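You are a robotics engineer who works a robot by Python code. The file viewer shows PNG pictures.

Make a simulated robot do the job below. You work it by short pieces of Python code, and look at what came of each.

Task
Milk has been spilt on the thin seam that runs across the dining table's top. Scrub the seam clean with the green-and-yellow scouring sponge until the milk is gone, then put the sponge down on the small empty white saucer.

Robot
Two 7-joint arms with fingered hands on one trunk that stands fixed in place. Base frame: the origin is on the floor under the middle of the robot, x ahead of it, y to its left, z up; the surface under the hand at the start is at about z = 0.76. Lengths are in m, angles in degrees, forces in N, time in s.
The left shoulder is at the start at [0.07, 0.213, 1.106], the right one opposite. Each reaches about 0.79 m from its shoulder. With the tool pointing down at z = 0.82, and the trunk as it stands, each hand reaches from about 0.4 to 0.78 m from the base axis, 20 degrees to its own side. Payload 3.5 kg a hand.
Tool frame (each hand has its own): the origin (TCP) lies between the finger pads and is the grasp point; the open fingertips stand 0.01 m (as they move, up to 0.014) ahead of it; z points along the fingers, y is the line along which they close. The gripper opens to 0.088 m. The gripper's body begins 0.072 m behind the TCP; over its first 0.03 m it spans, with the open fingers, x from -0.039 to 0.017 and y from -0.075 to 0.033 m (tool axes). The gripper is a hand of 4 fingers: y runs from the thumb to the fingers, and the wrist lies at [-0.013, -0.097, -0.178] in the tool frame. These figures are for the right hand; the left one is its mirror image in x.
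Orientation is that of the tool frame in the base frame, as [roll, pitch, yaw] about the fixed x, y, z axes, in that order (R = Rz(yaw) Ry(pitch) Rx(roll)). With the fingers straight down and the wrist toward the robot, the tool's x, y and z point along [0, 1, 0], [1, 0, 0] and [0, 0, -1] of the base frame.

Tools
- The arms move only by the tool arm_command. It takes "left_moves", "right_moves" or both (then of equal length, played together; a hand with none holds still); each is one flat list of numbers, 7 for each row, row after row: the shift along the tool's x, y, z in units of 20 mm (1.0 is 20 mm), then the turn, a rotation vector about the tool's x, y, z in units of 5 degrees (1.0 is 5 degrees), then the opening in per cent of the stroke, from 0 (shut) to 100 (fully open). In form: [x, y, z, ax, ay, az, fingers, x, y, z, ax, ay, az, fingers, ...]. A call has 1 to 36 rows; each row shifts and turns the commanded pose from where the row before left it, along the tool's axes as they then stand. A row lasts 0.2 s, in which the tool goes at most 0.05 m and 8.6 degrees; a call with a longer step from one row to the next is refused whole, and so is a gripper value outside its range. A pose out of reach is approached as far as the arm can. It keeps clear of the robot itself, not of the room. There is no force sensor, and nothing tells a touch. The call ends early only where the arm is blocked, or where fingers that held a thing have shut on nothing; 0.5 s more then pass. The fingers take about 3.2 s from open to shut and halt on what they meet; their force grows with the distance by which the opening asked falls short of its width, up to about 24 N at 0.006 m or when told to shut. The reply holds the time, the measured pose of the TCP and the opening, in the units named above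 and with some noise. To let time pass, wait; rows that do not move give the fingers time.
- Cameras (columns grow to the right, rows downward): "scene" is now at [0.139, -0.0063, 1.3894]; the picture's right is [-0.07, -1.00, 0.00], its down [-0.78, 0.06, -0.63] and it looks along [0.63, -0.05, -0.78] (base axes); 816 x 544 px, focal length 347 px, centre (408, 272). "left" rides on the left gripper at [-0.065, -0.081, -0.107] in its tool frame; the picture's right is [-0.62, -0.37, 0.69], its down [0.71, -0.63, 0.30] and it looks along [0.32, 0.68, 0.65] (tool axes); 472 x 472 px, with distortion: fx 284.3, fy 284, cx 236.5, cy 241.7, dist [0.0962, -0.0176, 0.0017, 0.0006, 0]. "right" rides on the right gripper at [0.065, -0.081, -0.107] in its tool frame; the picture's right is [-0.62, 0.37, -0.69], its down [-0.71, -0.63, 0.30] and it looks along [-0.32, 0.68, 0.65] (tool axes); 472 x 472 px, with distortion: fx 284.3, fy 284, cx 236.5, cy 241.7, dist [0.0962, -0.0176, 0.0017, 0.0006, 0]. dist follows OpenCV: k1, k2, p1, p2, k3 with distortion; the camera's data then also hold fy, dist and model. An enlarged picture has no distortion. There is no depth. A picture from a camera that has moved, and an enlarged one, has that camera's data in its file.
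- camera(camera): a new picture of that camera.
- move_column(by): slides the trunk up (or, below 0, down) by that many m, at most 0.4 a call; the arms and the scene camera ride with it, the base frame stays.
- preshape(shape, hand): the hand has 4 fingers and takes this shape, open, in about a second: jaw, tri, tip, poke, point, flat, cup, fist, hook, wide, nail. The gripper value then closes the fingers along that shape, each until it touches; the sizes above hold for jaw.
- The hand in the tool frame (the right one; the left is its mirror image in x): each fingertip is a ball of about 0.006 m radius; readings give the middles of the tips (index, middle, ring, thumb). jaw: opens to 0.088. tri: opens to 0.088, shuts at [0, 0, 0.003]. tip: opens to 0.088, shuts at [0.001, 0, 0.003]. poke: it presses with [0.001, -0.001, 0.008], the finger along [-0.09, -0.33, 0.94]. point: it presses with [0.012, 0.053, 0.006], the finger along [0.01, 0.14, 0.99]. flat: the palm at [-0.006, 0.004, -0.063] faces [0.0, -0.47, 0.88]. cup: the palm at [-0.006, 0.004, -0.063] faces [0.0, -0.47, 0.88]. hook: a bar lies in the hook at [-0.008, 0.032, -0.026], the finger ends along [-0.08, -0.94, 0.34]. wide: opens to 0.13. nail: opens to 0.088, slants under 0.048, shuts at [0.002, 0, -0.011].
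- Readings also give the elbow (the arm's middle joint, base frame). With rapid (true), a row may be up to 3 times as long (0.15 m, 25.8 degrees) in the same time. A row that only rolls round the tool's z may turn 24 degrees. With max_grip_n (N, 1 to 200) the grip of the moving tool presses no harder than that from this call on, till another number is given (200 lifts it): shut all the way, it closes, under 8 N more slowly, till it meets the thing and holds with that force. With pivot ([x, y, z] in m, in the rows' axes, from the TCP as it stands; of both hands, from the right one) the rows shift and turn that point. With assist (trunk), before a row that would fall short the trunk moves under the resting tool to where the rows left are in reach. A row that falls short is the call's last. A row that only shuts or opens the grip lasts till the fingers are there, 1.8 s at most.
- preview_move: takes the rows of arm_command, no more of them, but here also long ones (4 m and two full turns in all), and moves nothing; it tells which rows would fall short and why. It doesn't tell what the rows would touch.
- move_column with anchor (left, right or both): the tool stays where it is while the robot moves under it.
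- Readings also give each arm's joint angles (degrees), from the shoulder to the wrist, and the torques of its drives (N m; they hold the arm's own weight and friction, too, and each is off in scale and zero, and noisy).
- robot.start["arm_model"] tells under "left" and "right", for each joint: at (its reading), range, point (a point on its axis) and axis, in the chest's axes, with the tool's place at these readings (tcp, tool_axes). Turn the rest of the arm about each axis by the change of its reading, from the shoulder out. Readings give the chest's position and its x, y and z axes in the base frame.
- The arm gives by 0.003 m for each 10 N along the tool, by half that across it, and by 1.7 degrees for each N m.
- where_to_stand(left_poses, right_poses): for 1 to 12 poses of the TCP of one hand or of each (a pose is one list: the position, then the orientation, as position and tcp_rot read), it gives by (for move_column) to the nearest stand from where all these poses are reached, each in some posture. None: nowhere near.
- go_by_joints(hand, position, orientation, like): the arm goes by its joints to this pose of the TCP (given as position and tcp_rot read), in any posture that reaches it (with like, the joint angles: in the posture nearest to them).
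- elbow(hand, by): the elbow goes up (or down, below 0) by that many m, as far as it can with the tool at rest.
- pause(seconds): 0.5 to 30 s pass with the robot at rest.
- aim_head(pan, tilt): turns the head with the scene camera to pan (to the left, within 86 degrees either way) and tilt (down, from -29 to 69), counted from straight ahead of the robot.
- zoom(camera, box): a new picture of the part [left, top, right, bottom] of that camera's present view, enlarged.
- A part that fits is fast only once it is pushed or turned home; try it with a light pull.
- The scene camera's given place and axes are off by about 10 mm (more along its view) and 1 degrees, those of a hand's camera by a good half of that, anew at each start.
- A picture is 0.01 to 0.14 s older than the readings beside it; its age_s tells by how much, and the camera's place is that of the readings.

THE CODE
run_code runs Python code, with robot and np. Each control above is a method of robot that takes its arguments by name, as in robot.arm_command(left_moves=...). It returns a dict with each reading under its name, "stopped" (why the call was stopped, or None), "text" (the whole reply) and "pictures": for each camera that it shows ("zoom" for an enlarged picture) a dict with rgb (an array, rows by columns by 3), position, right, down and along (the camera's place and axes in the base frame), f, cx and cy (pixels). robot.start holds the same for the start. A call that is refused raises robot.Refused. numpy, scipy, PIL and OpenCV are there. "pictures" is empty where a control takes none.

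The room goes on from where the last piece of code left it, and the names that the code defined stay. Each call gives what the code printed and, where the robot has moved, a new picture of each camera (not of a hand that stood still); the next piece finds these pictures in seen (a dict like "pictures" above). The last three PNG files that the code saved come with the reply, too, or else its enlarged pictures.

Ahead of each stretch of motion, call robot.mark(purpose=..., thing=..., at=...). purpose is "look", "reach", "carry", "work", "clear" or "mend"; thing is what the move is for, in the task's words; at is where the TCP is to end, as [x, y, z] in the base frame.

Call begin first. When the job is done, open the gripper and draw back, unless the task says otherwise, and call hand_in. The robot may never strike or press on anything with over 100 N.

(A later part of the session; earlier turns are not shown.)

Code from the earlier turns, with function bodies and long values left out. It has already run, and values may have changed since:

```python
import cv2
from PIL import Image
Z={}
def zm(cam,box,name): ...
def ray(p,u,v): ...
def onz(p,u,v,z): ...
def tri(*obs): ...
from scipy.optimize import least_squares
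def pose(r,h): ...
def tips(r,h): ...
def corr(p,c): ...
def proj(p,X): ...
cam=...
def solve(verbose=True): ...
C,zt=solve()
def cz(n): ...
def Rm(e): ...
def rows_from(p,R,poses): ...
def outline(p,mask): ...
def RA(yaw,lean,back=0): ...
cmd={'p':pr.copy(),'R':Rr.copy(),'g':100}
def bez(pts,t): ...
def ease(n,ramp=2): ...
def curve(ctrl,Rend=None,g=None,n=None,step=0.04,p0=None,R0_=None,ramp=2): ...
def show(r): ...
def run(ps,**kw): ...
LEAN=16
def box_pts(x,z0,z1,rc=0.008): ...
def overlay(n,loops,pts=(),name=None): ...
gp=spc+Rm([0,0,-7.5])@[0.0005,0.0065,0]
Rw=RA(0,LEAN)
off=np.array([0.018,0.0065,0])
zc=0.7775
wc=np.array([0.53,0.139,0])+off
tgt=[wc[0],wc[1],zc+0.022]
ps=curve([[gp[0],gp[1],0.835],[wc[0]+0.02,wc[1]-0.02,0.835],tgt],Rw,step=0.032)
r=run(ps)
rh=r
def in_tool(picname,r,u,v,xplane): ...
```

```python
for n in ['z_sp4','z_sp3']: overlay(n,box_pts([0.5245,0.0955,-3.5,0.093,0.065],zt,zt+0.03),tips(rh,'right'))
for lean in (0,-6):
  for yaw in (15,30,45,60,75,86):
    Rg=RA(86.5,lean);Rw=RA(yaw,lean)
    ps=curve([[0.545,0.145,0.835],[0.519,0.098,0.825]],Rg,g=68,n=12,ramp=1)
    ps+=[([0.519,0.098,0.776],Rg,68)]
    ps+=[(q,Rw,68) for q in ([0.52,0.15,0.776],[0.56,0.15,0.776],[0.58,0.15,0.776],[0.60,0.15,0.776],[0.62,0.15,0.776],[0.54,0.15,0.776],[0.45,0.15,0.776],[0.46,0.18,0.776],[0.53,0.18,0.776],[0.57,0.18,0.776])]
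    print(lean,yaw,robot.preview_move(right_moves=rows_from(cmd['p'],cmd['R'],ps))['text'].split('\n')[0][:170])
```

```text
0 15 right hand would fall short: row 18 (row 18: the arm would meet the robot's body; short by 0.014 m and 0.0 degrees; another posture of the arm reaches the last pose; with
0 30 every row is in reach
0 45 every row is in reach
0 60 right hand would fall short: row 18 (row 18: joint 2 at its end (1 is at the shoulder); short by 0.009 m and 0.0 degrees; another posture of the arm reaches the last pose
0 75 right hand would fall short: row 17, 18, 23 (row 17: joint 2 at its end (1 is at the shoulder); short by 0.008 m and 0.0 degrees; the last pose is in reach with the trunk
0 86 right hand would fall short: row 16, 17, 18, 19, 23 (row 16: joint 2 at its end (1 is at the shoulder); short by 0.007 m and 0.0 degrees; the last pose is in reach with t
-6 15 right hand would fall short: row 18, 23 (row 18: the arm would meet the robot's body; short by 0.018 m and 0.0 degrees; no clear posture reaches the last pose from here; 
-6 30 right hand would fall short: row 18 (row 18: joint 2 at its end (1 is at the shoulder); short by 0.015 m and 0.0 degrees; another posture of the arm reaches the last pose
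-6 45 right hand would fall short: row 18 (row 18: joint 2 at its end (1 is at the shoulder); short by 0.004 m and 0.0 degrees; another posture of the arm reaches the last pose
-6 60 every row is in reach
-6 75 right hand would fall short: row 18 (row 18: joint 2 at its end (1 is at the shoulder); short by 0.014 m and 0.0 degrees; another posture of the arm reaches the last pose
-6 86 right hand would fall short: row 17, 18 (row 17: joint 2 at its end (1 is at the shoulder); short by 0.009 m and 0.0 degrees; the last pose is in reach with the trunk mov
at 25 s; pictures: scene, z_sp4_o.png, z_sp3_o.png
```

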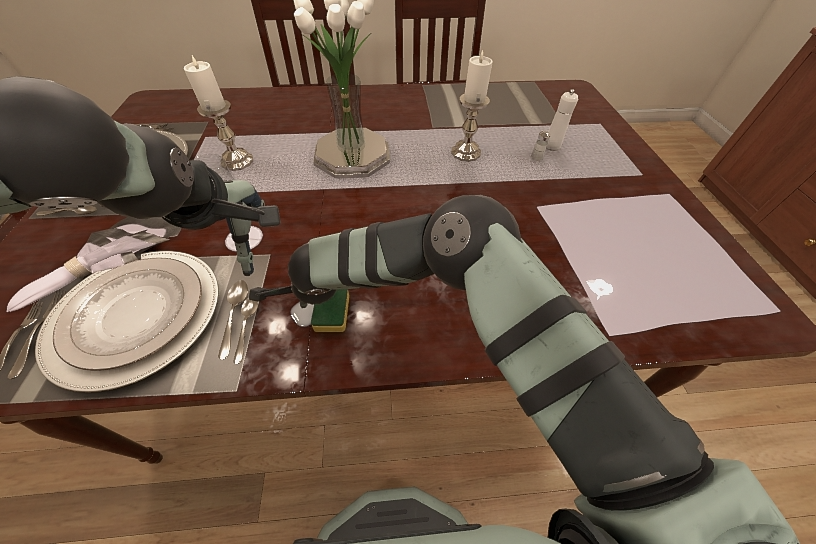

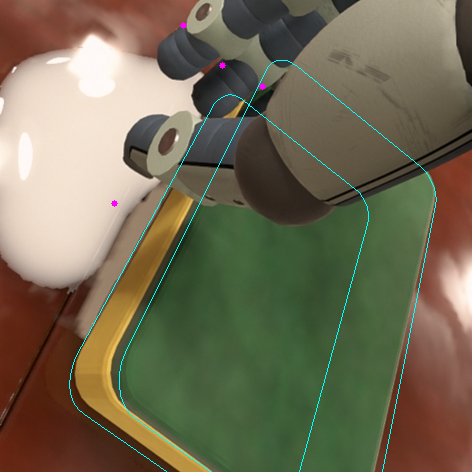

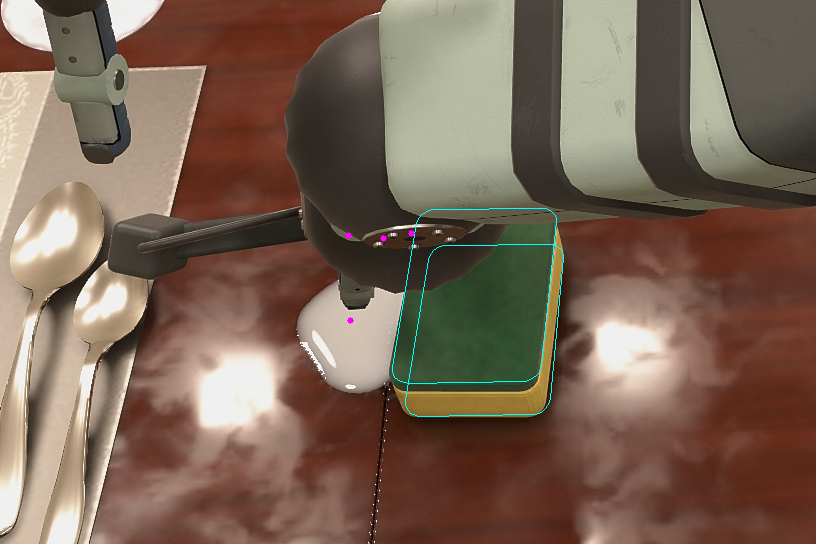

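```python
LEAN=-2
Rg=RA(86.5,LEAN)
sc=np.array([0.5245,0.0963,0.7605])
gp=sc+Rm([0,0,-3.5])@[-0.005,0.001,0]; gp[2]=0.7765
ps=curve([[0.548,0.150,0.835],[gp[0],gp[1],0.84],[gp[0],gp[1],0.815]],Rg,g=70,n=12,ramp=1)
robot.mark(purpose='mend',thing='green-and-yellow scouring sponge',at=[float(v) for v in gp])
r=run(ps); r5=r
zm('right',[70,200,310,440],'z_sp5');cam['z_sp5']=2
zm('left',[290,180,472,400],'z_spl5');cam['z_spl5']=1
zm('scene',[260,260,390,350],'z_sps5');cam['z_sps5']=0
for n in ['z_sp5','z_spl5','z_sps5']: overlay(n,box_pts([0.5245,0.0963,-3.5,0.093,0.065],zt,zt+0.03),tips(r,'right'))
```

```text
t 27.9 stop None p [0.5187 0.0971 0.815 ] err mm [-0.9 -0.5  0. ] rot err [-0.2   0.01  0.09] open 0.0901
  tips [[0.005, 0.051, 0.0023], [-0.0098, 0.051, 0.0028], [-0.0231, 0.052, -0.0012], [0.0005, -0.0518, 0.0009]] 
  q [110.3, -8.7, 27.7, 73.1, -12.1, -23.7, -65.8] tq [14.61, 2.39, 3.32, -3.57, -0.71, 0.02, 0.3] chest [0.0041, 0.0023, 1.1053]
z_sp5 (472, 472, 3) {'position': array([0.4447, 0.0207, 0.9189]), 'right': array([0.617 , 0.3333, 0.713 ]), 'down': array([ 0.6858, -0.6721, -0.2792]), 'along': array([ 0.3862,  0.6613, -0.6432]), 'f': 572.1, 'cx': 325.3, 'cy': 86.6, 'age_s': 0.088}
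z_spl5 (472, 472, 3) {'position': array([0.3829, 0.0877, 1.1547]), 'right': array([-0.3693, -0.6208, -0.6916]), 'down': array([-0.6307,  0.7139, -0.304 ]), 'along': array([ 0.6825,  0.324 , -0.6552]), 'f': 624.5, 'cx': -37.1, 'cy': 134.7, 'age_s': 0.089}
z_sps5 (544, 816, 3) {'position': array([ 0.1401, -0.0049,  1.3888]), 'right': array([-0.075 , -0.9972,  0.0014]), 'down': array([-0.7774,  0.0576, -0.6264]), 'along': array([ 0.6246, -0.0481, -0.7795]), 'f': 2097.1, 'cx': 909.7, 'cy': 72.5, 'age_s': 0.1}
at 28 s; pictures: scene, right, z_sp5_o.png, z_spl5_o.png, z_sps5_o.png
```

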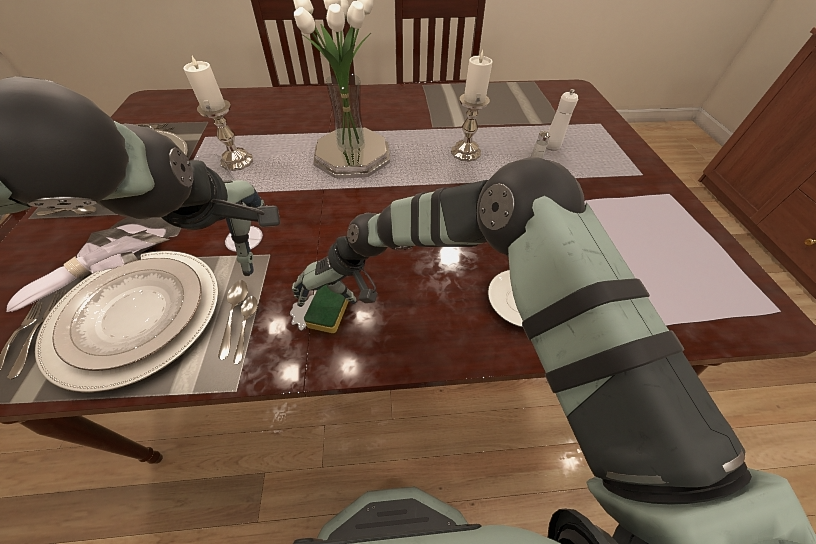

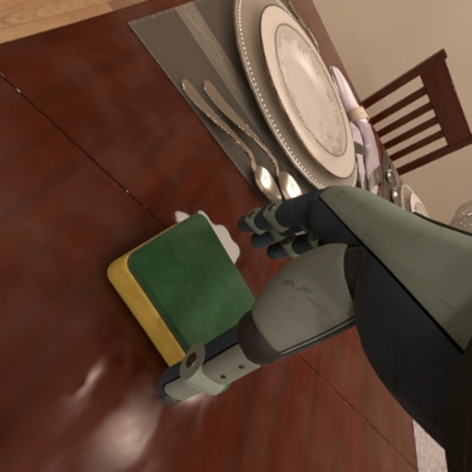

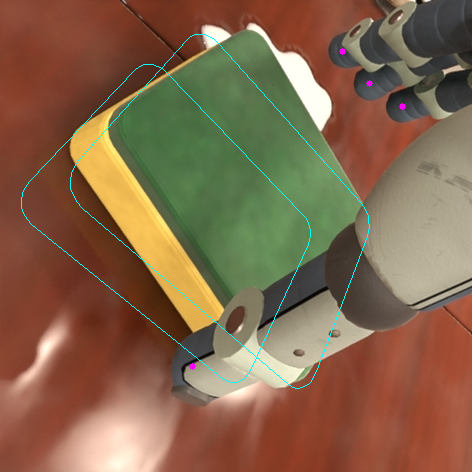

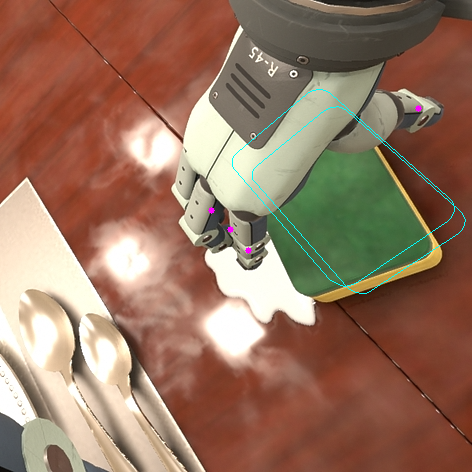

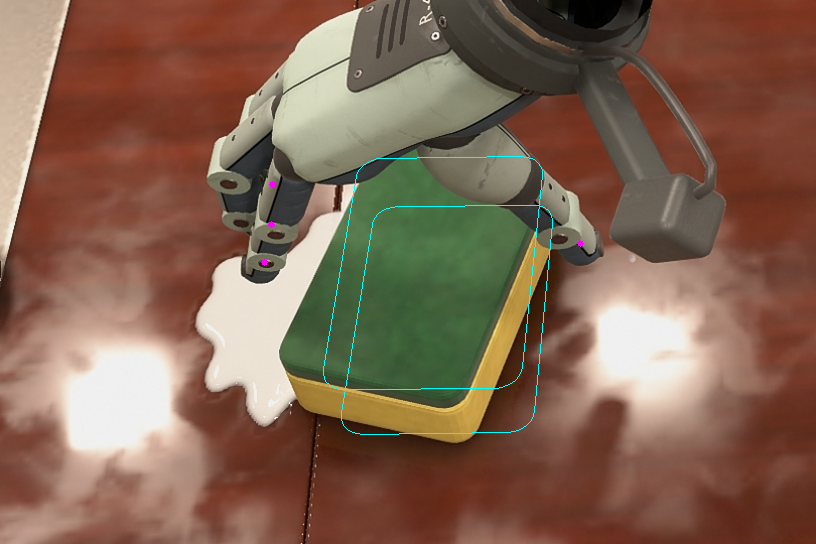

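```python
# edge points: (picture, edge, level, points); edges: n near, l left, r right; level t top, s green/yellow border, b bottom
def edge_d(x,e,P):
    q=Rm([0,0,x[2]]).T@(P-[x[0],x[1],0])
    return {'n':-q[0]-x[3]/2,'f':q[0]-x[3]/2,'l':q[1]-x[4]/2,'r':-q[1]-x[4]/2}[e]
for n,z,pts in [('z_sp5',0.79,[(268,42),(355,190),(130,95),(235,35),(121,140),(232,285)]),('z_sp5',0.7625,[(73,160),(195,332)]),
                ('z_sps5',0.79,[(281,345),(354,186),(295,368),(450,393),(470,385),(533,228)]),('z_sps5',0.7625,[(315,413),(455,442),(478,432),(547,275)]),('z_spl5',0.79,[(274,246),(306,293),(330,293),(420,260),(432,240),(380,155)])]:
    print(n,z,np.array([onz(cz(n),u,v,z)[:2] for u,v in pts]).tolist().__repr__()[:0],np.array([onz(cz(n),u,v,z)[:2] for u,v in pts]))
from scipy.spatial import ConvexHull
def sil(x,z0,z1,re=0.003):
    pts=[]
    for a in np.radians([0,30,60,90]):
        ins=re*(1-np.cos(a)); dz=re*(1-np.sin(a))
        b,t=box_pts([x[0],x[1],x[2],x[3]-2*ins,x[4]-2*ins],z0+dz,z1-dz,rc=0.008-ins); pts+=[b,t]
    return np.vstack(pts)
def projN(p,X):
    c=(X-p['position'])@np.array([p['right'],p['down'],p['along']]).T; return c[:,:2]/c[:,2:]*p['f']+[p['cx'],p['cy']]
def sp_edge(n):
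    im=cv2.GaussianBlur(Z[n]['rgb'],(3,3),0); h=cv2.cvtColor(im,cv2.COLOR_RGB2HSV).astype(int)
    m=((h[...,0]>15)&(h[...,0]<75)&(h[...,1]>70))
    m=cv2.morphologyEx(m.astype(np.uint8),cv2.MORPH_CLOSE,np.ones((5,5)))
    c=outline(Z[n],m); table=((h[...,0]<13)|(h[...,0]>170))&(h[...,1]>90)&(h[...,2]>40)
    ok=cv2.dilate(cv2.erode(table.astype(np.uint8),np.ones((5,5))),np.ones((11,11)))
    return c[ok[c[:,1],c[:,0]]>0][::6]
E={n:sp_edge(n) for n in ['z_sp','z_spl','z_spr','z_sp1','z_sp5','z_spl5','z_sps5']}
def res(x):
    r=[]
    for n,e in E.items():
        ps_=x[3:6] if n.endswith('5') else x[:3]
        H=ConvexHull(projN(cz(n),sil([*ps_,x[6],x[7]],x[8],x[9])))
        d=(e@H.equations[:,:2].T+H.equations[:,2]).max(1)
        r+=list(d/Z[n]['f']*(0.3 if cam[n]==0 else 1)/0.002)
    return np.array(r)
s=least_squares(res,[0.68,-0.019,-7.5,0.525,0.103,-17,0.093,0.065,0.7605,0.7905],loss='soft_l1',x_scale=[.001,.001,1,.001,.001,1,.001,.001,.001,.001]); X=s.x; print(X,np.median(abs(s.fun)))
for n in ['z_sp5','z_spl5','z_sps5']: overlay(n,box_pts([*X[3:8]],X[8],X[9]),tips(r5,'right'))
```

```text
z_sp5 0.79  [[0.5024 0.1481]
 [0.5608 0.1295]
 [0.4769 0.0974]
 [0.4914 0.1394]
 [0.4822 0.0859]
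 [0.5308 0.0742]]
z_sp5 0.7625  [[0.4818 0.0861]
 [0.5432 0.0674]]
z_sps5 0.79  [[0.4985 0.1459]
 [0.5615 0.1269]
 [0.4894 0.1405]
 [0.4762 0.0895]
 [0.4787 0.0831]
 [0.5391 0.0642]]
z_sps5 0.7625  [[0.4879 0.1395]
 [0.4732 0.0919]
 [0.4764 0.0844]
 [0.5374 0.0627]]
z_spl5 0.79  [[0.518  0.1401]
 [0.4898 0.1446]
 [0.483  0.1359]
 [0.4706 0.0956]
 [0.4741 0.0854]
 [0.5187 0.0705]]
[ 0.6818 -0.0194 -6.9654  0.5282  0.1096 -5.7879  0.0936  0.0646  0.7577
  0.7923] 0.46713413741020937
at 28 s; pictures: z_sp5_o.png, z_spl5_o.png, z_sps5_o.png
```

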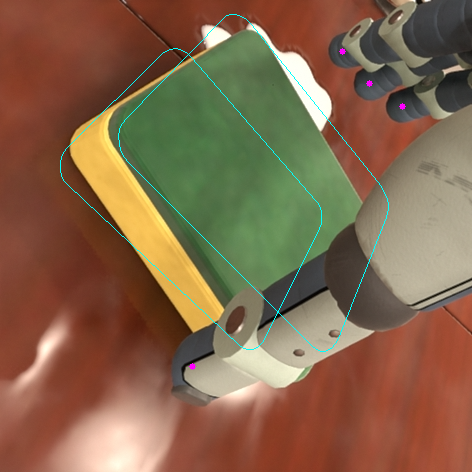

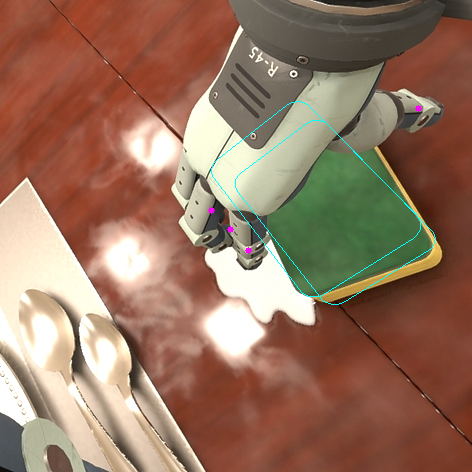

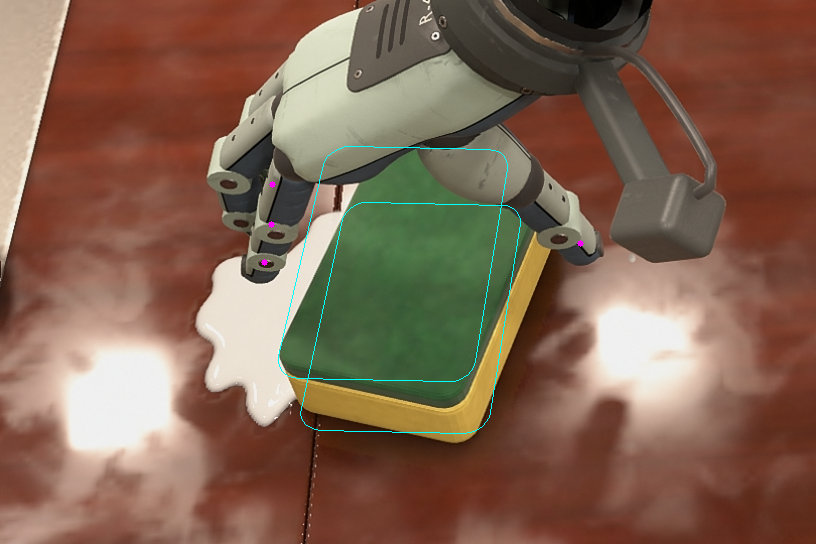

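```python
x0=np.array([0.68,-0.019,-7.5,0.5265,0.105,-17.4,0.093,0.065,0.7615,0.7905])
for n,e in list(E.items()):
    ps_=x0[3:6] if n.endswith('5') else x0[:3]
    H=ConvexHull(projN(cz(n),sil([*ps_,x0[6],x0[7]],x0[8],x0[9]))); d=(e@H.equations[:,:2].T+H.equations[:,2]).max(1)
    E[n]=e[abs(d)<10]; print(n,len(e),len(E[n]))
s=least_squares(res,x0,loss='soft_l1',f_scale=.5,x_scale=[.001,.001,1,.001,.001,1,.001,.001,.001,.001]); X=s.x; print(X,np.median(abs(s.fun)))
for n in ['z_sp5','z_spl5','z_sps5']: overlay(n,box_pts([*X[3:8]],X[8],X[9]),tips(r5,'right'))
```

```text
z_sp 136 135
z_spl 85 85
z_spr 69 32
z_sp1 105 105
z_sp5 112 68
z_spl5 41 41
z_sps5 67 64
[  0.682   -0.0194  -7.0132   0.5294   0.1057 -17.5741   0.0939   0.0646
   0.7578   0.7919] 0.3790431386368226
at 28 s; pictures: z_sp5_o.png, z_spl5_o.png, z_sps5_o.png
```

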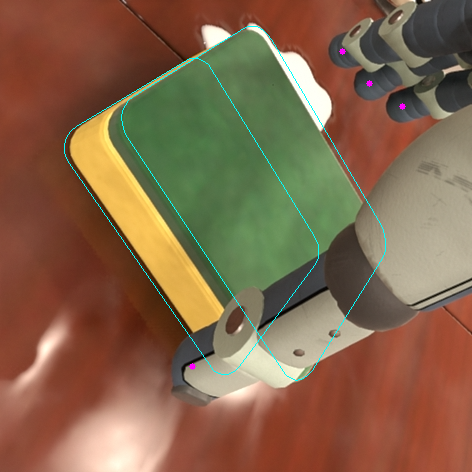

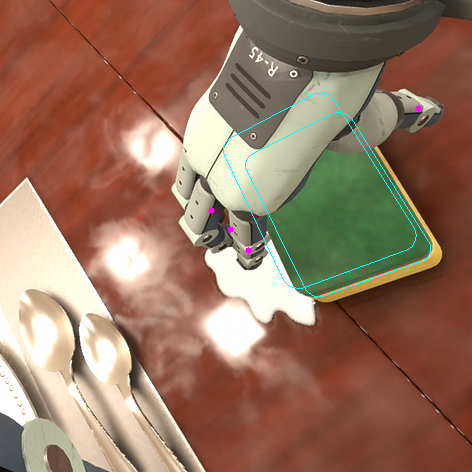

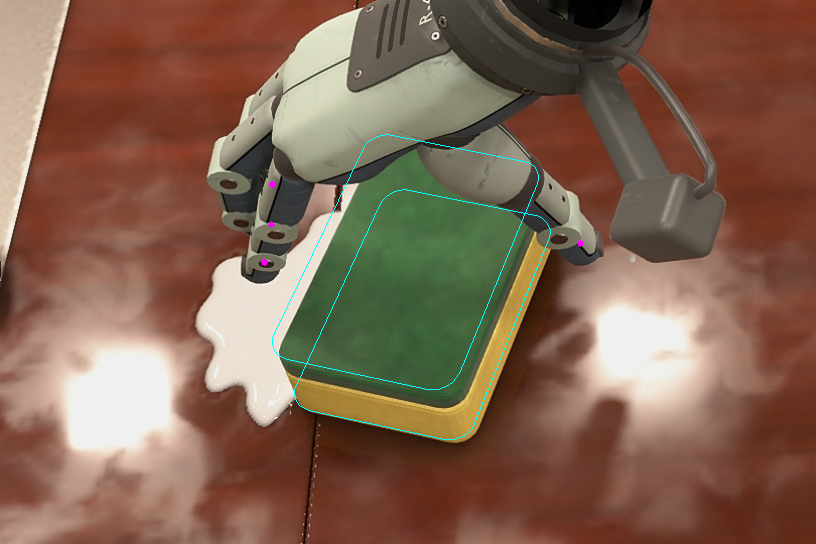

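```python
Rg=RA(72.5,LEAN)
sc=np.array([0.528,0.1052,0.7605])
gp=sc+Rm([0,0,-17.5])@[-0.005,0.0,0]; gp[2]=0.776
robot.mark(purpose='mend',thing='green-and-yellow scouring sponge',at=[float(v) for v in gp])
ps=[(np.array([gp[0]-0.002,gp[1]-0.004,0.811]),RA(79.5,LEAN),70),(np.array([gp[0],gp[1],0.802]),Rg,70),(np.array([gp[0],gp[1],0.791]),Rg,70),(np.array([gp[0],gp[1],0.781]),Rg,70),(gp,Rg,70),(gp,Rg,0)]
r=run(ps,max_grip_n=5); rg=r
print(tips(r,'right'))
def looks(sbox=[260,260,390,350]):
    for c,b,n in [('right',[70,170,330,430],'z_a'),('left',[290,180,472,400],'z_b'),('scene',sbox,'z_c')]:
        p=robot.zoom(camera=c,box=b)['pictures']['zoom']; Z[n]=p; cam[n]={'scene':0,'left':1,'right':2}[c]; Image.fromarray(p['rgb']).save(n+'.png')
looks()
```

```text
t 33.6 stop None p [0.5233 0.1056 0.7746] err mm [ 0.1 -1.1 -1.4] rot err [0.16 0.16 0.  ] open 0.0276
  tips [[0.0052, 0.0014, 0.0025], [-0.0089, 0.0026, 0.0043], [-0.0246, 0.0025, 0.0004], [0.002, -0.0407, 0.0021]] 
  q [105.5, -9.8, 30.0, 73.8, -4.3, -11.3, -58.9] tq [14.15, 1.78, 3.88, -3.01, -0.72, 0.16, 0.27] chest [0.0039, 0.0022, 1.1054]
[[0.5188 0.1085 0.7719]
 [0.5327 0.1054 0.7706]
 [0.5475 0.1006 0.775 ]
 [0.5092 0.0674 0.7724]]
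at 34 s; pictures: scene, right, z_a.png, z_b.png, z_c.png
```

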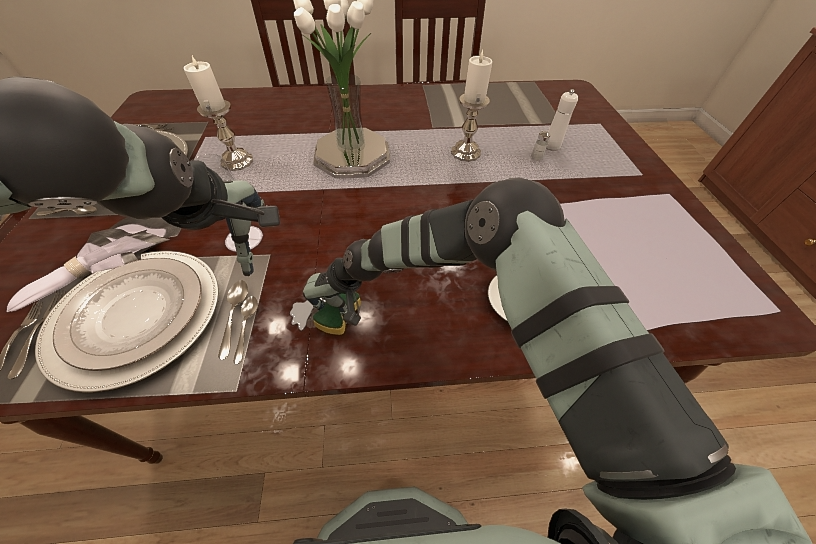

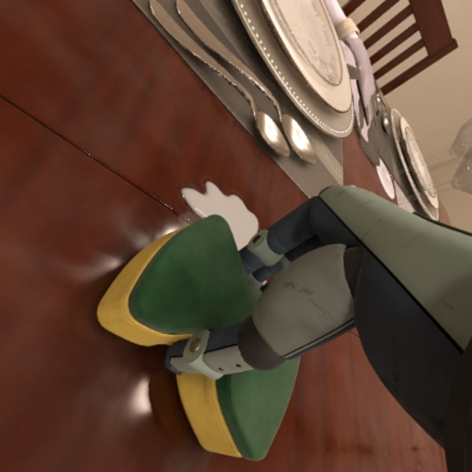

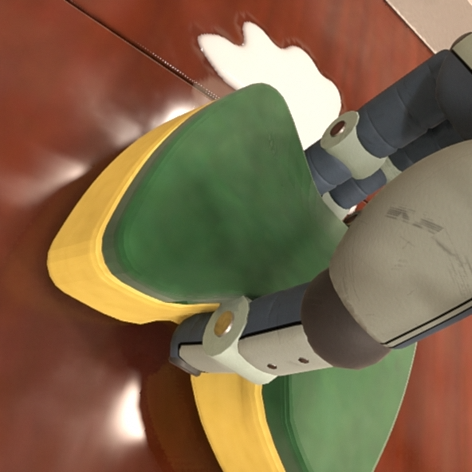

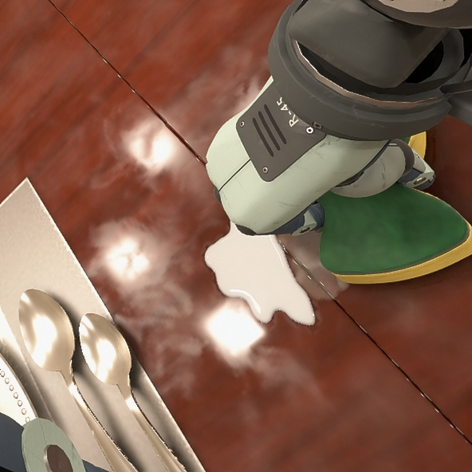

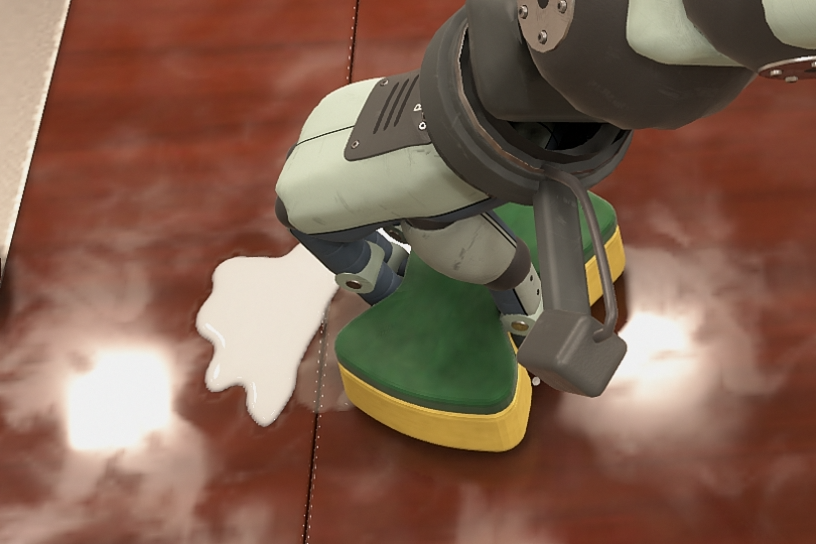

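```python
Z['r6']=seen['right'];cam['r6']=2
for nm,a,b in [('nr bot',('z_a',48,264),('z_c',508,451)),('nr seam',('z_a',104,256),('z_c',500,413)),('nl top',('z_a',266,85),('z_c',337,345)),('fr seam',('r6',243,458),('z_c',617,226)),('fr bot',('r6',203,449),('z_c',624,266))]:
    print(nm,tri((cz(a[0]),*a[1:]),(cz(b[0]),*b[1:])))
print('reference, lying free')
for nm,a,b in [('nr bot',('z_sp5',70,150),('z_sps5',465,441)),('nr seam',('z_sp5',107,125),('z_sps5',458,408)),('nl top',('z_sp5',253,30),('z_sps5',281,355))]:
    print(nm,tri((cz(a[0]),*a[1:]),(cz(b[0]),*b[1:])))
print(tri((cz('z_a'),266,85),(cz('z_b'),323,266)),tri((cz('z_sp5'),253,30),(cz('z_spl5'),314,296)))
print(np.array([onz(cz('z_b'),u,v,zt) for u,v in [(314,325),(265,322),(220,293),(204,255),(232,225),(280,240)]]))
```

```text
nr bot (array([0.4831, 0.079 , 0.7366]), [np.float64(0.0010178782579046192), np.float64(0.001017878257904629)])
nr seam (array([0.486 , 0.0789, 0.7601]), [np.float64(0.001778536792538077), np.float64(0.0017785367925381176)])
nl top (array([0.4977, 0.1272, 0.7913]), [np.float64(0.0012552738258705214), np.float64(0.0012552738258706242)])
fr seam (array([0.5386, 0.0364, 0.7895]), [np.float64(0.0010563223614284483), np.float64(0.0010563223614284765)])
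fr bot (array([0.5362, 0.0359, 0.7684]), [np.float64(0.0012801672444604487), np.float64(0.0012801672444603908)])
reference, lying free
nr bot (array([0.4808, 0.0917, 0.7509]), [np.float64(0.0013819216928099537), np.float64(0.0013819216928098665)])
nr seam (array([0.4776, 0.0898, 0.7806]), [np.float64(0.002071656045905981), np.float64(0.0020716560459060175)])
nl top (array([0.4947, 0.1455, 0.791 ]), [np.float64(0.0005121085412913622), np.float64(0.0005121085412913455)])
(array([0.4964, 0.1278, 0.7919]), [np.float64(0.0023902773557042535), np.float64(0.0023902773557042084)]) (array([0.4894, 0.1417, 0.7947]), [np.float64(0.004168837029998967), np.float64(0.004168837029998988)])
[[0.4829 0.1577 0.7608]
 [0.4993 0.1773 0.7608]
 [0.5277 0.1871 0.7608]
 [0.5517 0.1797 0.7608]
 [0.5543 0.1541 0.7608]
 [0.5288 0.1393 0.7608]]
at 34 s; pictures: none, as the robot has not moved
```

```python
SPO=np.array([-0.004,-0.019,0])
def sp_pose(x,y,z,yaw):
    R=RA(yaw,LEAN); o=R@SPO; return (np.array([x-o[0],y-o[1],z]),R,0)
c0=cmd['p']+cmd['R']@SPO; cur=[c0[0],c0[1],0.776,72.5]; print(cur)
def strokes(way,start=None):
    a=np.array(cur if start is None else start,float); out=[]
    for *b,n in way:
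        b=np.array(b,float)
        for i in range(1,n+1):
            f=0.5*(1-np.cos(np.pi*i/n))*0.7+0.3*i/n; out.append(sp_pose(*(a+(b-a)*f)))
        a=b
    return out
def wipe(way):
    global cur
    ps=strokes(way); t=robot.preview_move(right_moves=rows_from(cmd['p'],cmd['R'],ps))['text'].split('\n')[0]; print(t)
    if 'every row' not in t: return None
    robot.mark(purpose='work',thing='milk on the seam of the dining table',at=[float(v) for v in ps[-1][0]])
    r=run(ps); cur=list(way[-1][:4]); print(tips(r,'right')); return r
r=wipe([(0.515,0.152,0.776,55,10),(0.58,0.152,0.776,50,8)])
looks([250,240,400,350])
```

```text
[np.float64(0.5213305489442793), np.float64(0.087380816462681), 0.776, 72.5]
every row is in reach
t 37.5 stop None p [0.5898 0.1684 0.7746] err mm [ 0.6 -0.7 -1.4] rot err [-0.2  -0.09  0.2 ] open 0.0274
  tips [[0.0052, 0.0014, 0.0025], [-0.0089, 0.0026, 0.0043], [-0.0246, 0.0025, 0.0004], [0.002, -0.0407, 0.0021]] 
  q [92.2, -23.0, 37.6, 40.3, 17.6, -15.8, -48.0] tq [13.68, 0.71, 3.06, -3.22, -0.71, 0.22, 0.24] chest [0.0041, 0.0009, 1.107]
[[0.5868 0.1727 0.7719]
 [0.5984 0.1646 0.7706]
 [0.6103 0.1546 0.7751]
 [0.5623 0.1384 0.7725]]
at 38 s; pictures: scene, right, z_a.png, z_b.png, z_c.png
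```

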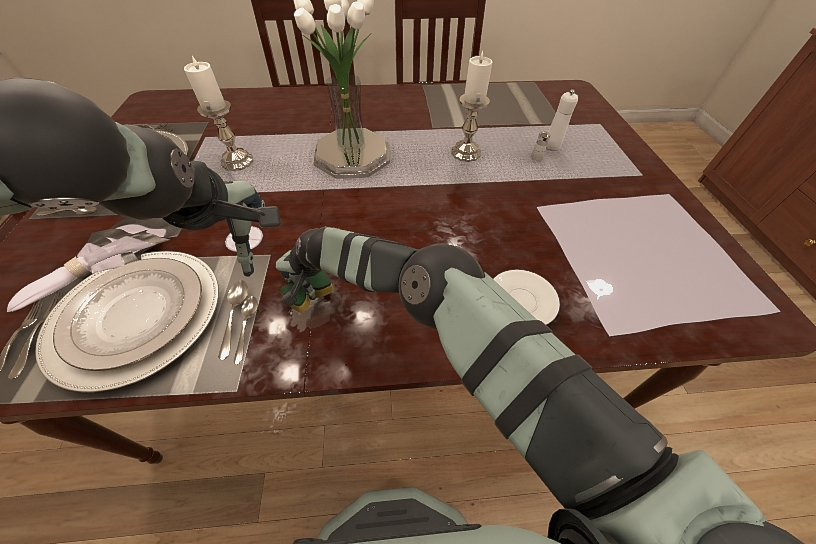

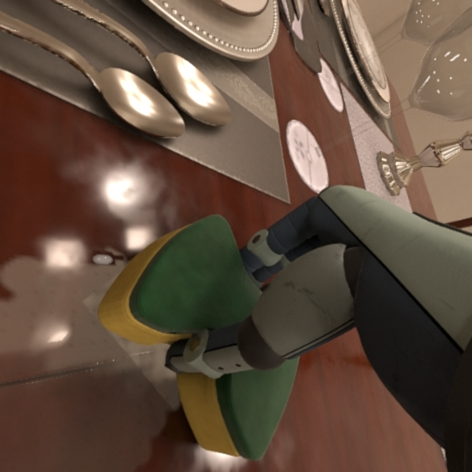

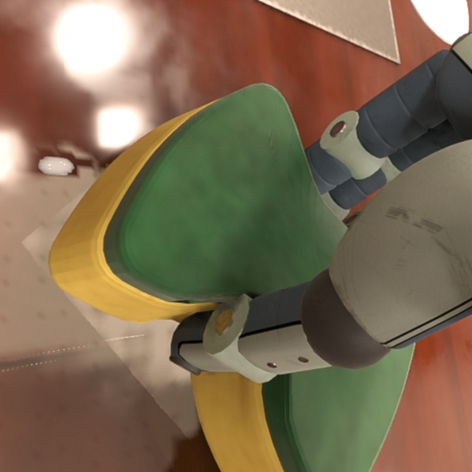

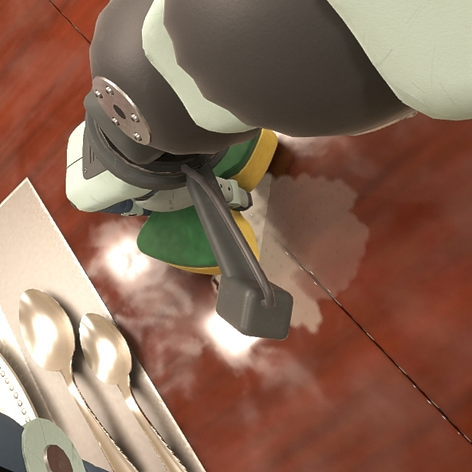

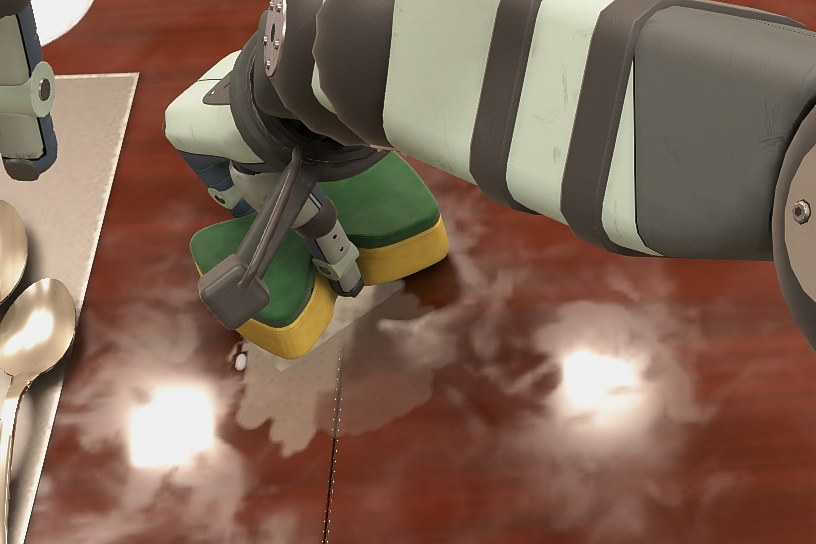

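```python
Z['r7']=seen['right'];cam['r7']=2
print('mat corner',tri((cz('r3'),177,118),(cz('r7'),290,203)),tri((cz('r3'),177,118),(cz('r7'),290,203),(cz('z_glassl'),411,253)))
print('milk tip',tri((cz('r6'),181.5,190),(cz('z_milkl'),289,360)),tri((cz('z_sp5'),202,29),(cz('z_milkl'),289,360)))
for n,pts in [('r3',[(124,470),(311,109),(260,205)]),('r6',[(0,94),(180,215)]),('r7',[(0,385),(110,364)]),('r1',[(0,164),(143,66)]),('z_milkl',[(146,128),(466,470)])]:
    print(n,[np.array([onz(cz(n),u,v,z)[:2] for z in (0.755,0.76,0.765)]).ravel() for u,v in pts])
print('footprint',[onz(cz('z_a'),u,v,0.7605) for u,v in [(22,243),(188,438),(78,196)]],'drop',onz(cz('z_a'),56,165,0.761))
p=robot.zoom(camera='right',box=[0,220,250,470])['pictures']['zoom']; Image.fromarray(p['rgb']).save('z_d.png')
```

```text
mat corner (array([0.6854, 0.2438, 0.7697]), [np.float64(0.0008702171089292255), np.float64(0.0008702171089291348)]) (array([0.6974, 0.2488, 0.7626]), [np.float64(0.0020669440449957908), np.float64(0.0011132893537574462), np.float64(0.001000133469816233)])
milk tip (array([0.4883, 0.1559, 0.7596]), [np.float64(0.002811779774230001), np.float64(0.0028117797742300142)]) (array([0.4874, 0.1564, 0.7602]), [np.float64(0.001980398877049189), np.float64(0.0019803988770492843)])
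r3 [array([0.4695, 0.1367, 0.4693, 0.1379, 0.469 , 0.1391]), array([0.9501, 0.1389, 0.9357, 0.14  , 0.9213, 0.1412]), array([0.6799, 0.1385, 0.6734, 0.1396, 0.667 , 0.1408])]
r6 [array([0.4086, 0.1422, 0.4097, 0.1384, 0.4107, 0.1345]), array([0.4977, 0.143 , 0.4953, 0.1391, 0.4928, 0.1352])]
r7 [array([0.5082, 0.1387, 0.5073, 0.1389, 0.5063, 0.1392]), array([0.5423, 0.1386, 0.5401, 0.1389, 0.5379, 0.1392])]
r1 [array([0.7283, 0.1386, 0.7251, 0.1358, 0.7218, 0.133 ]), array([0.9445, 0.1399, 0.9359, 0.1371, 0.9274, 0.1343])]
z_milkl [array([0.5747, 0.1398, 0.5724, 0.1391, 0.57  , 0.1385]), array([0.4377, 0.141 , 0.4371, 0.1403, 0.4365, 0.1396])]
footprint [array([0.5284, 0.1632, 0.7605]), array([0.5691, 0.1153, 0.7605]), array([0.5407, 0.1743, 0.7605])] drop [0.5351 0.1813 0.761 ]
at 38 s; pictures: z_d.png
```

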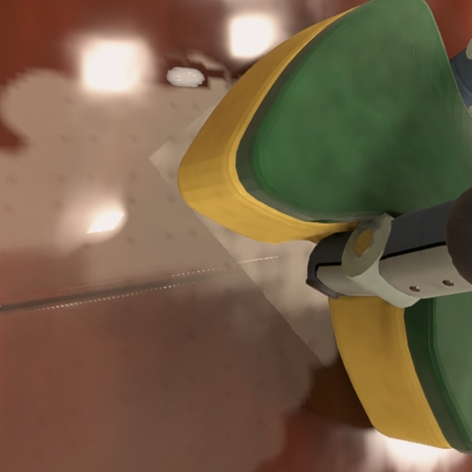

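```python
zs=0.773
r=wipe([(0.48,0.152,zs,48,7),(0.575,0.137,zs,45,7),(0.48,0.125,zs,45,7),(0.59,0.135,zs,45,7)])
looks([250,240,400,350])
```

```text
every row is in reach
t 43.5 stop None p [0.601  0.1505 0.7728] err mm [ 0.4 -0.8 -0.2] rot err [-0.07  0.07  0.1 ] open 0.0274
  tips [[0.0052, 0.0014, 0.0025], [-0.0089, 0.0026, 0.0043], [-0.0246, 0.0025, 0.0004], [0.0029, -0.0408, 0.0023]] 
  q [91.6, -20.7, 40.8, 41.0, 21.3, -12.8, -48.5] tq [13.78, 1.76, 2.92, -3.23, -0.66, 0.44, 0.15] chest [0.0027, 0.001, 1.1049]
[[0.5984 0.1551 0.7701]
 [0.6092 0.146  0.7688]
 [0.6202 0.1349 0.7733]
 [0.5702 0.1236 0.7705]]
at 44 s; pictures: scene, right, z_a.png, z_b.png, z_c.png
```

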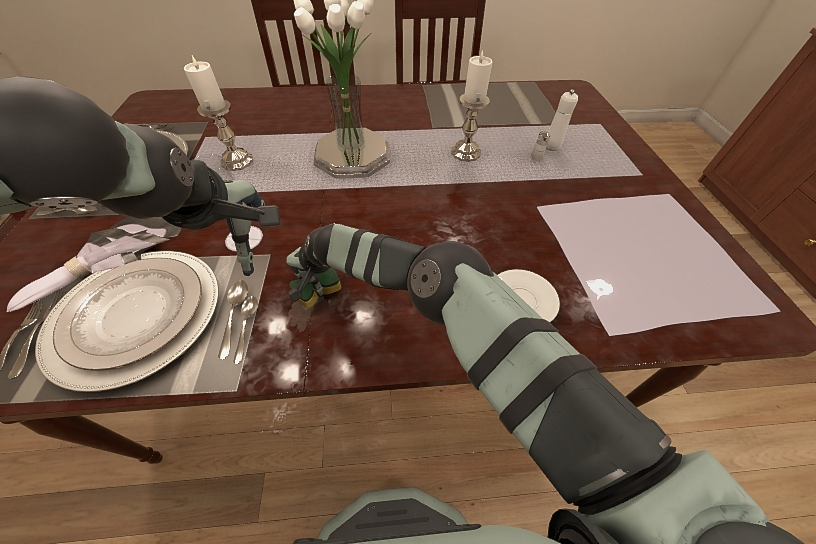

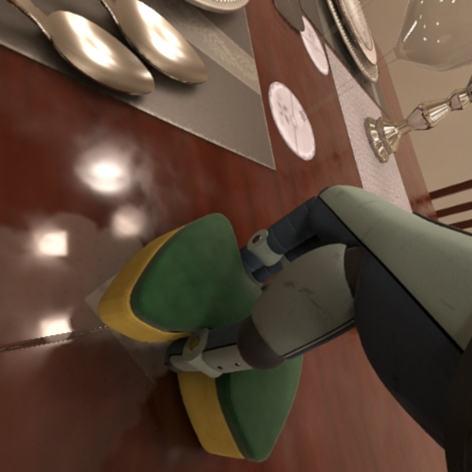

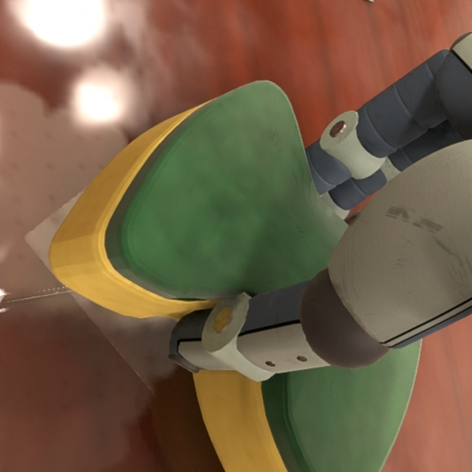

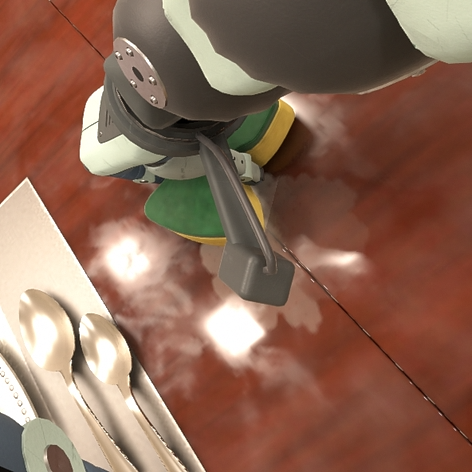

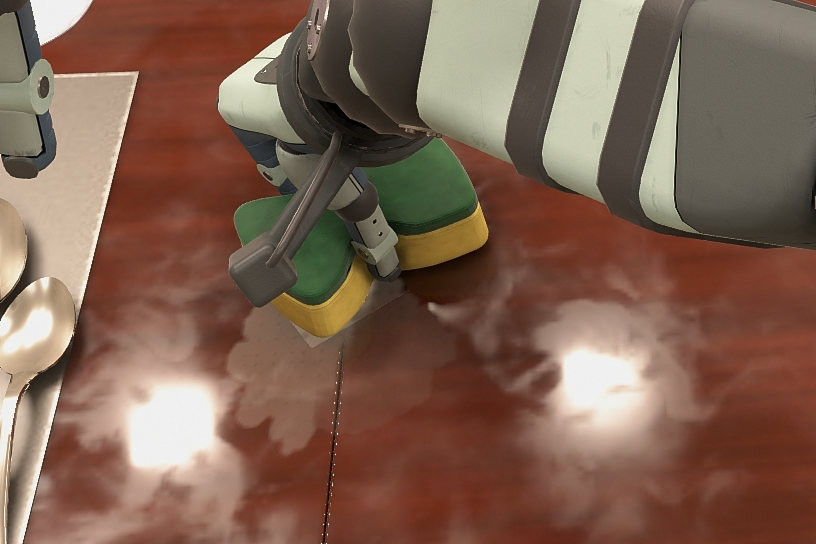

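```python
def rect(n,x=(0.43,0.65),y=(0.04,0.24),s=2000,z=0.76):
    xs=np.arange(x[1],x[0],-1/s);ys=np.arange(y[1],y[0],-1/s);Xg,Yg=np.meshgrid(xs,ys,indexing='ij')
    uv=projN(cz(n),np.c_[Xg.ravel(),Yg.ravel(),np.full(Xg.size,z)]).reshape(*Xg.shape,2).astype(np.float32)
    return cv2.remap(Z[n]['rgb'],uv[...,0],uv[...,1],cv2.INTER_LINEAR)
hist=[rect('z_c')]
zs=0.7722
r=wipe([(0.485,0.155,zs,45,6),(0.57,0.157,zs,45,6),(0.48,0.142,zs,45,6),(0.57,0.150,zs,45,6),(0.48,0.130,zs,45,6),(0.59,0.135,zs,45,6)])
looks([250,240,400,350]); hist.append(rect('z_c')); Image.fromarray(np.hstack(hist[-2:])).save('cmp.png')
```

```text
every row is in reach
t 51.1 stop None p [0.6007 0.1506 0.7718] err mm [ 0.1 -0.7 -0.4] rot err [-0.14 -0.    0.1 ] open 0.027
  tips [[0.0052, 0.0014, 0.0025], [-0.0089, 0.0026, 0.0043], [-0.0241, 0.0011, 0.0008], [0.0029, -0.0408, 0.0023]] 
  q [90.3, -19.9, 45.0, 39.7, 24.3, -11.9, -53.0] tq [13.26, 0.73, 3.41, -2.83, -0.7, 0.35, 0.24] chest [0.0027, 0.0011, 1.1052]
[[0.5981 0.1552 0.7691]
 [0.6089 0.146  0.7678]
 [0.6186 0.1344 0.7719]
 [0.5699 0.1237 0.7695]]
at 51 s; pictures: scene, z_b.png, z_c.png, cmp.png
```

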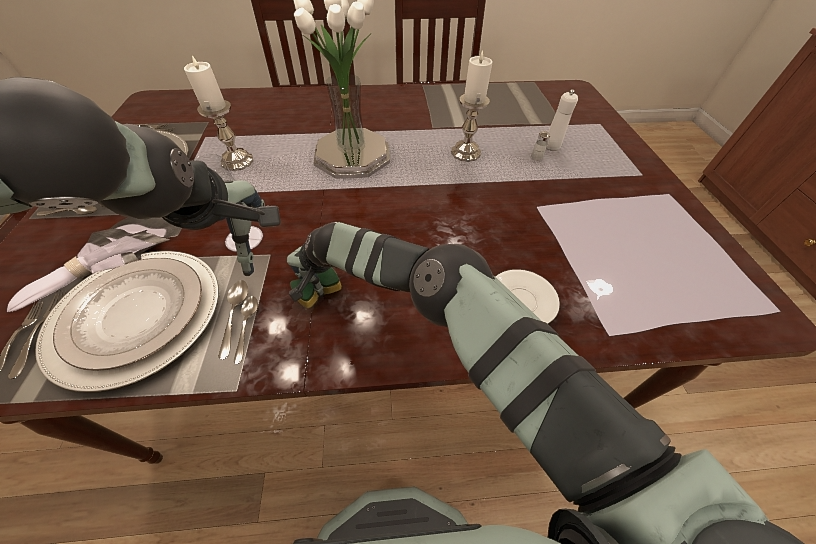

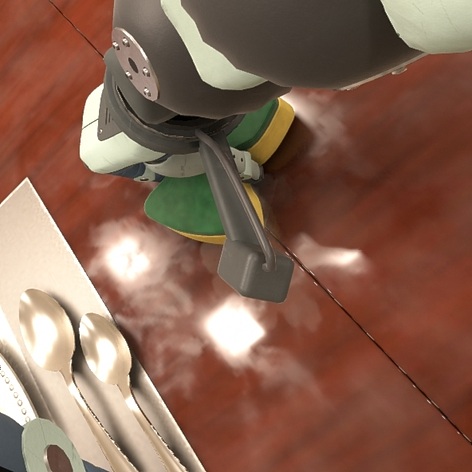

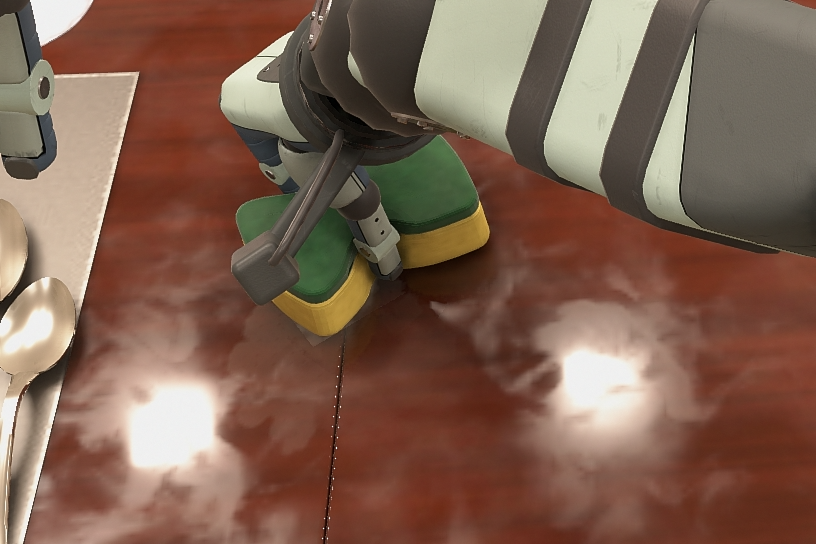

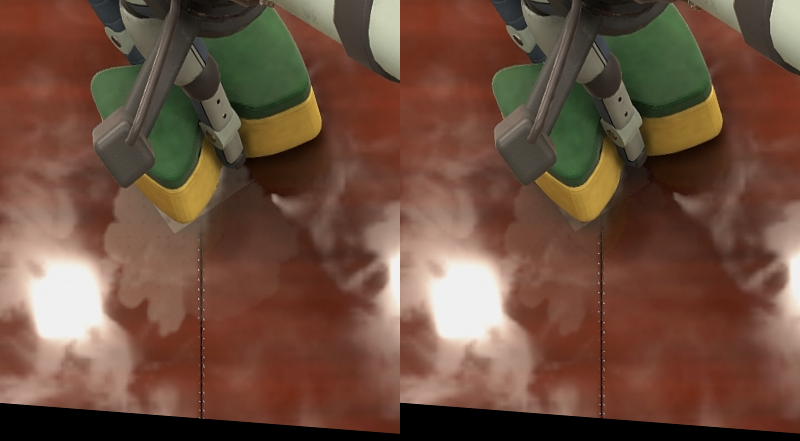

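```python
for c,b,n in [('right',[0,250,160,410],'z_d'),('left',[355,255,435,335],'z_e'),('right',[0,130,300,430],'z_f')]:
    p=robot.zoom(camera=c,box=b)['pictures']['zoom']; Image.fromarray(p['rgb']).resize((800,800),Image.LANCZOS).save(n+'.png')
```

```text
at 51 s; pictures: z_d.png, z_e.png, z_f.png
```

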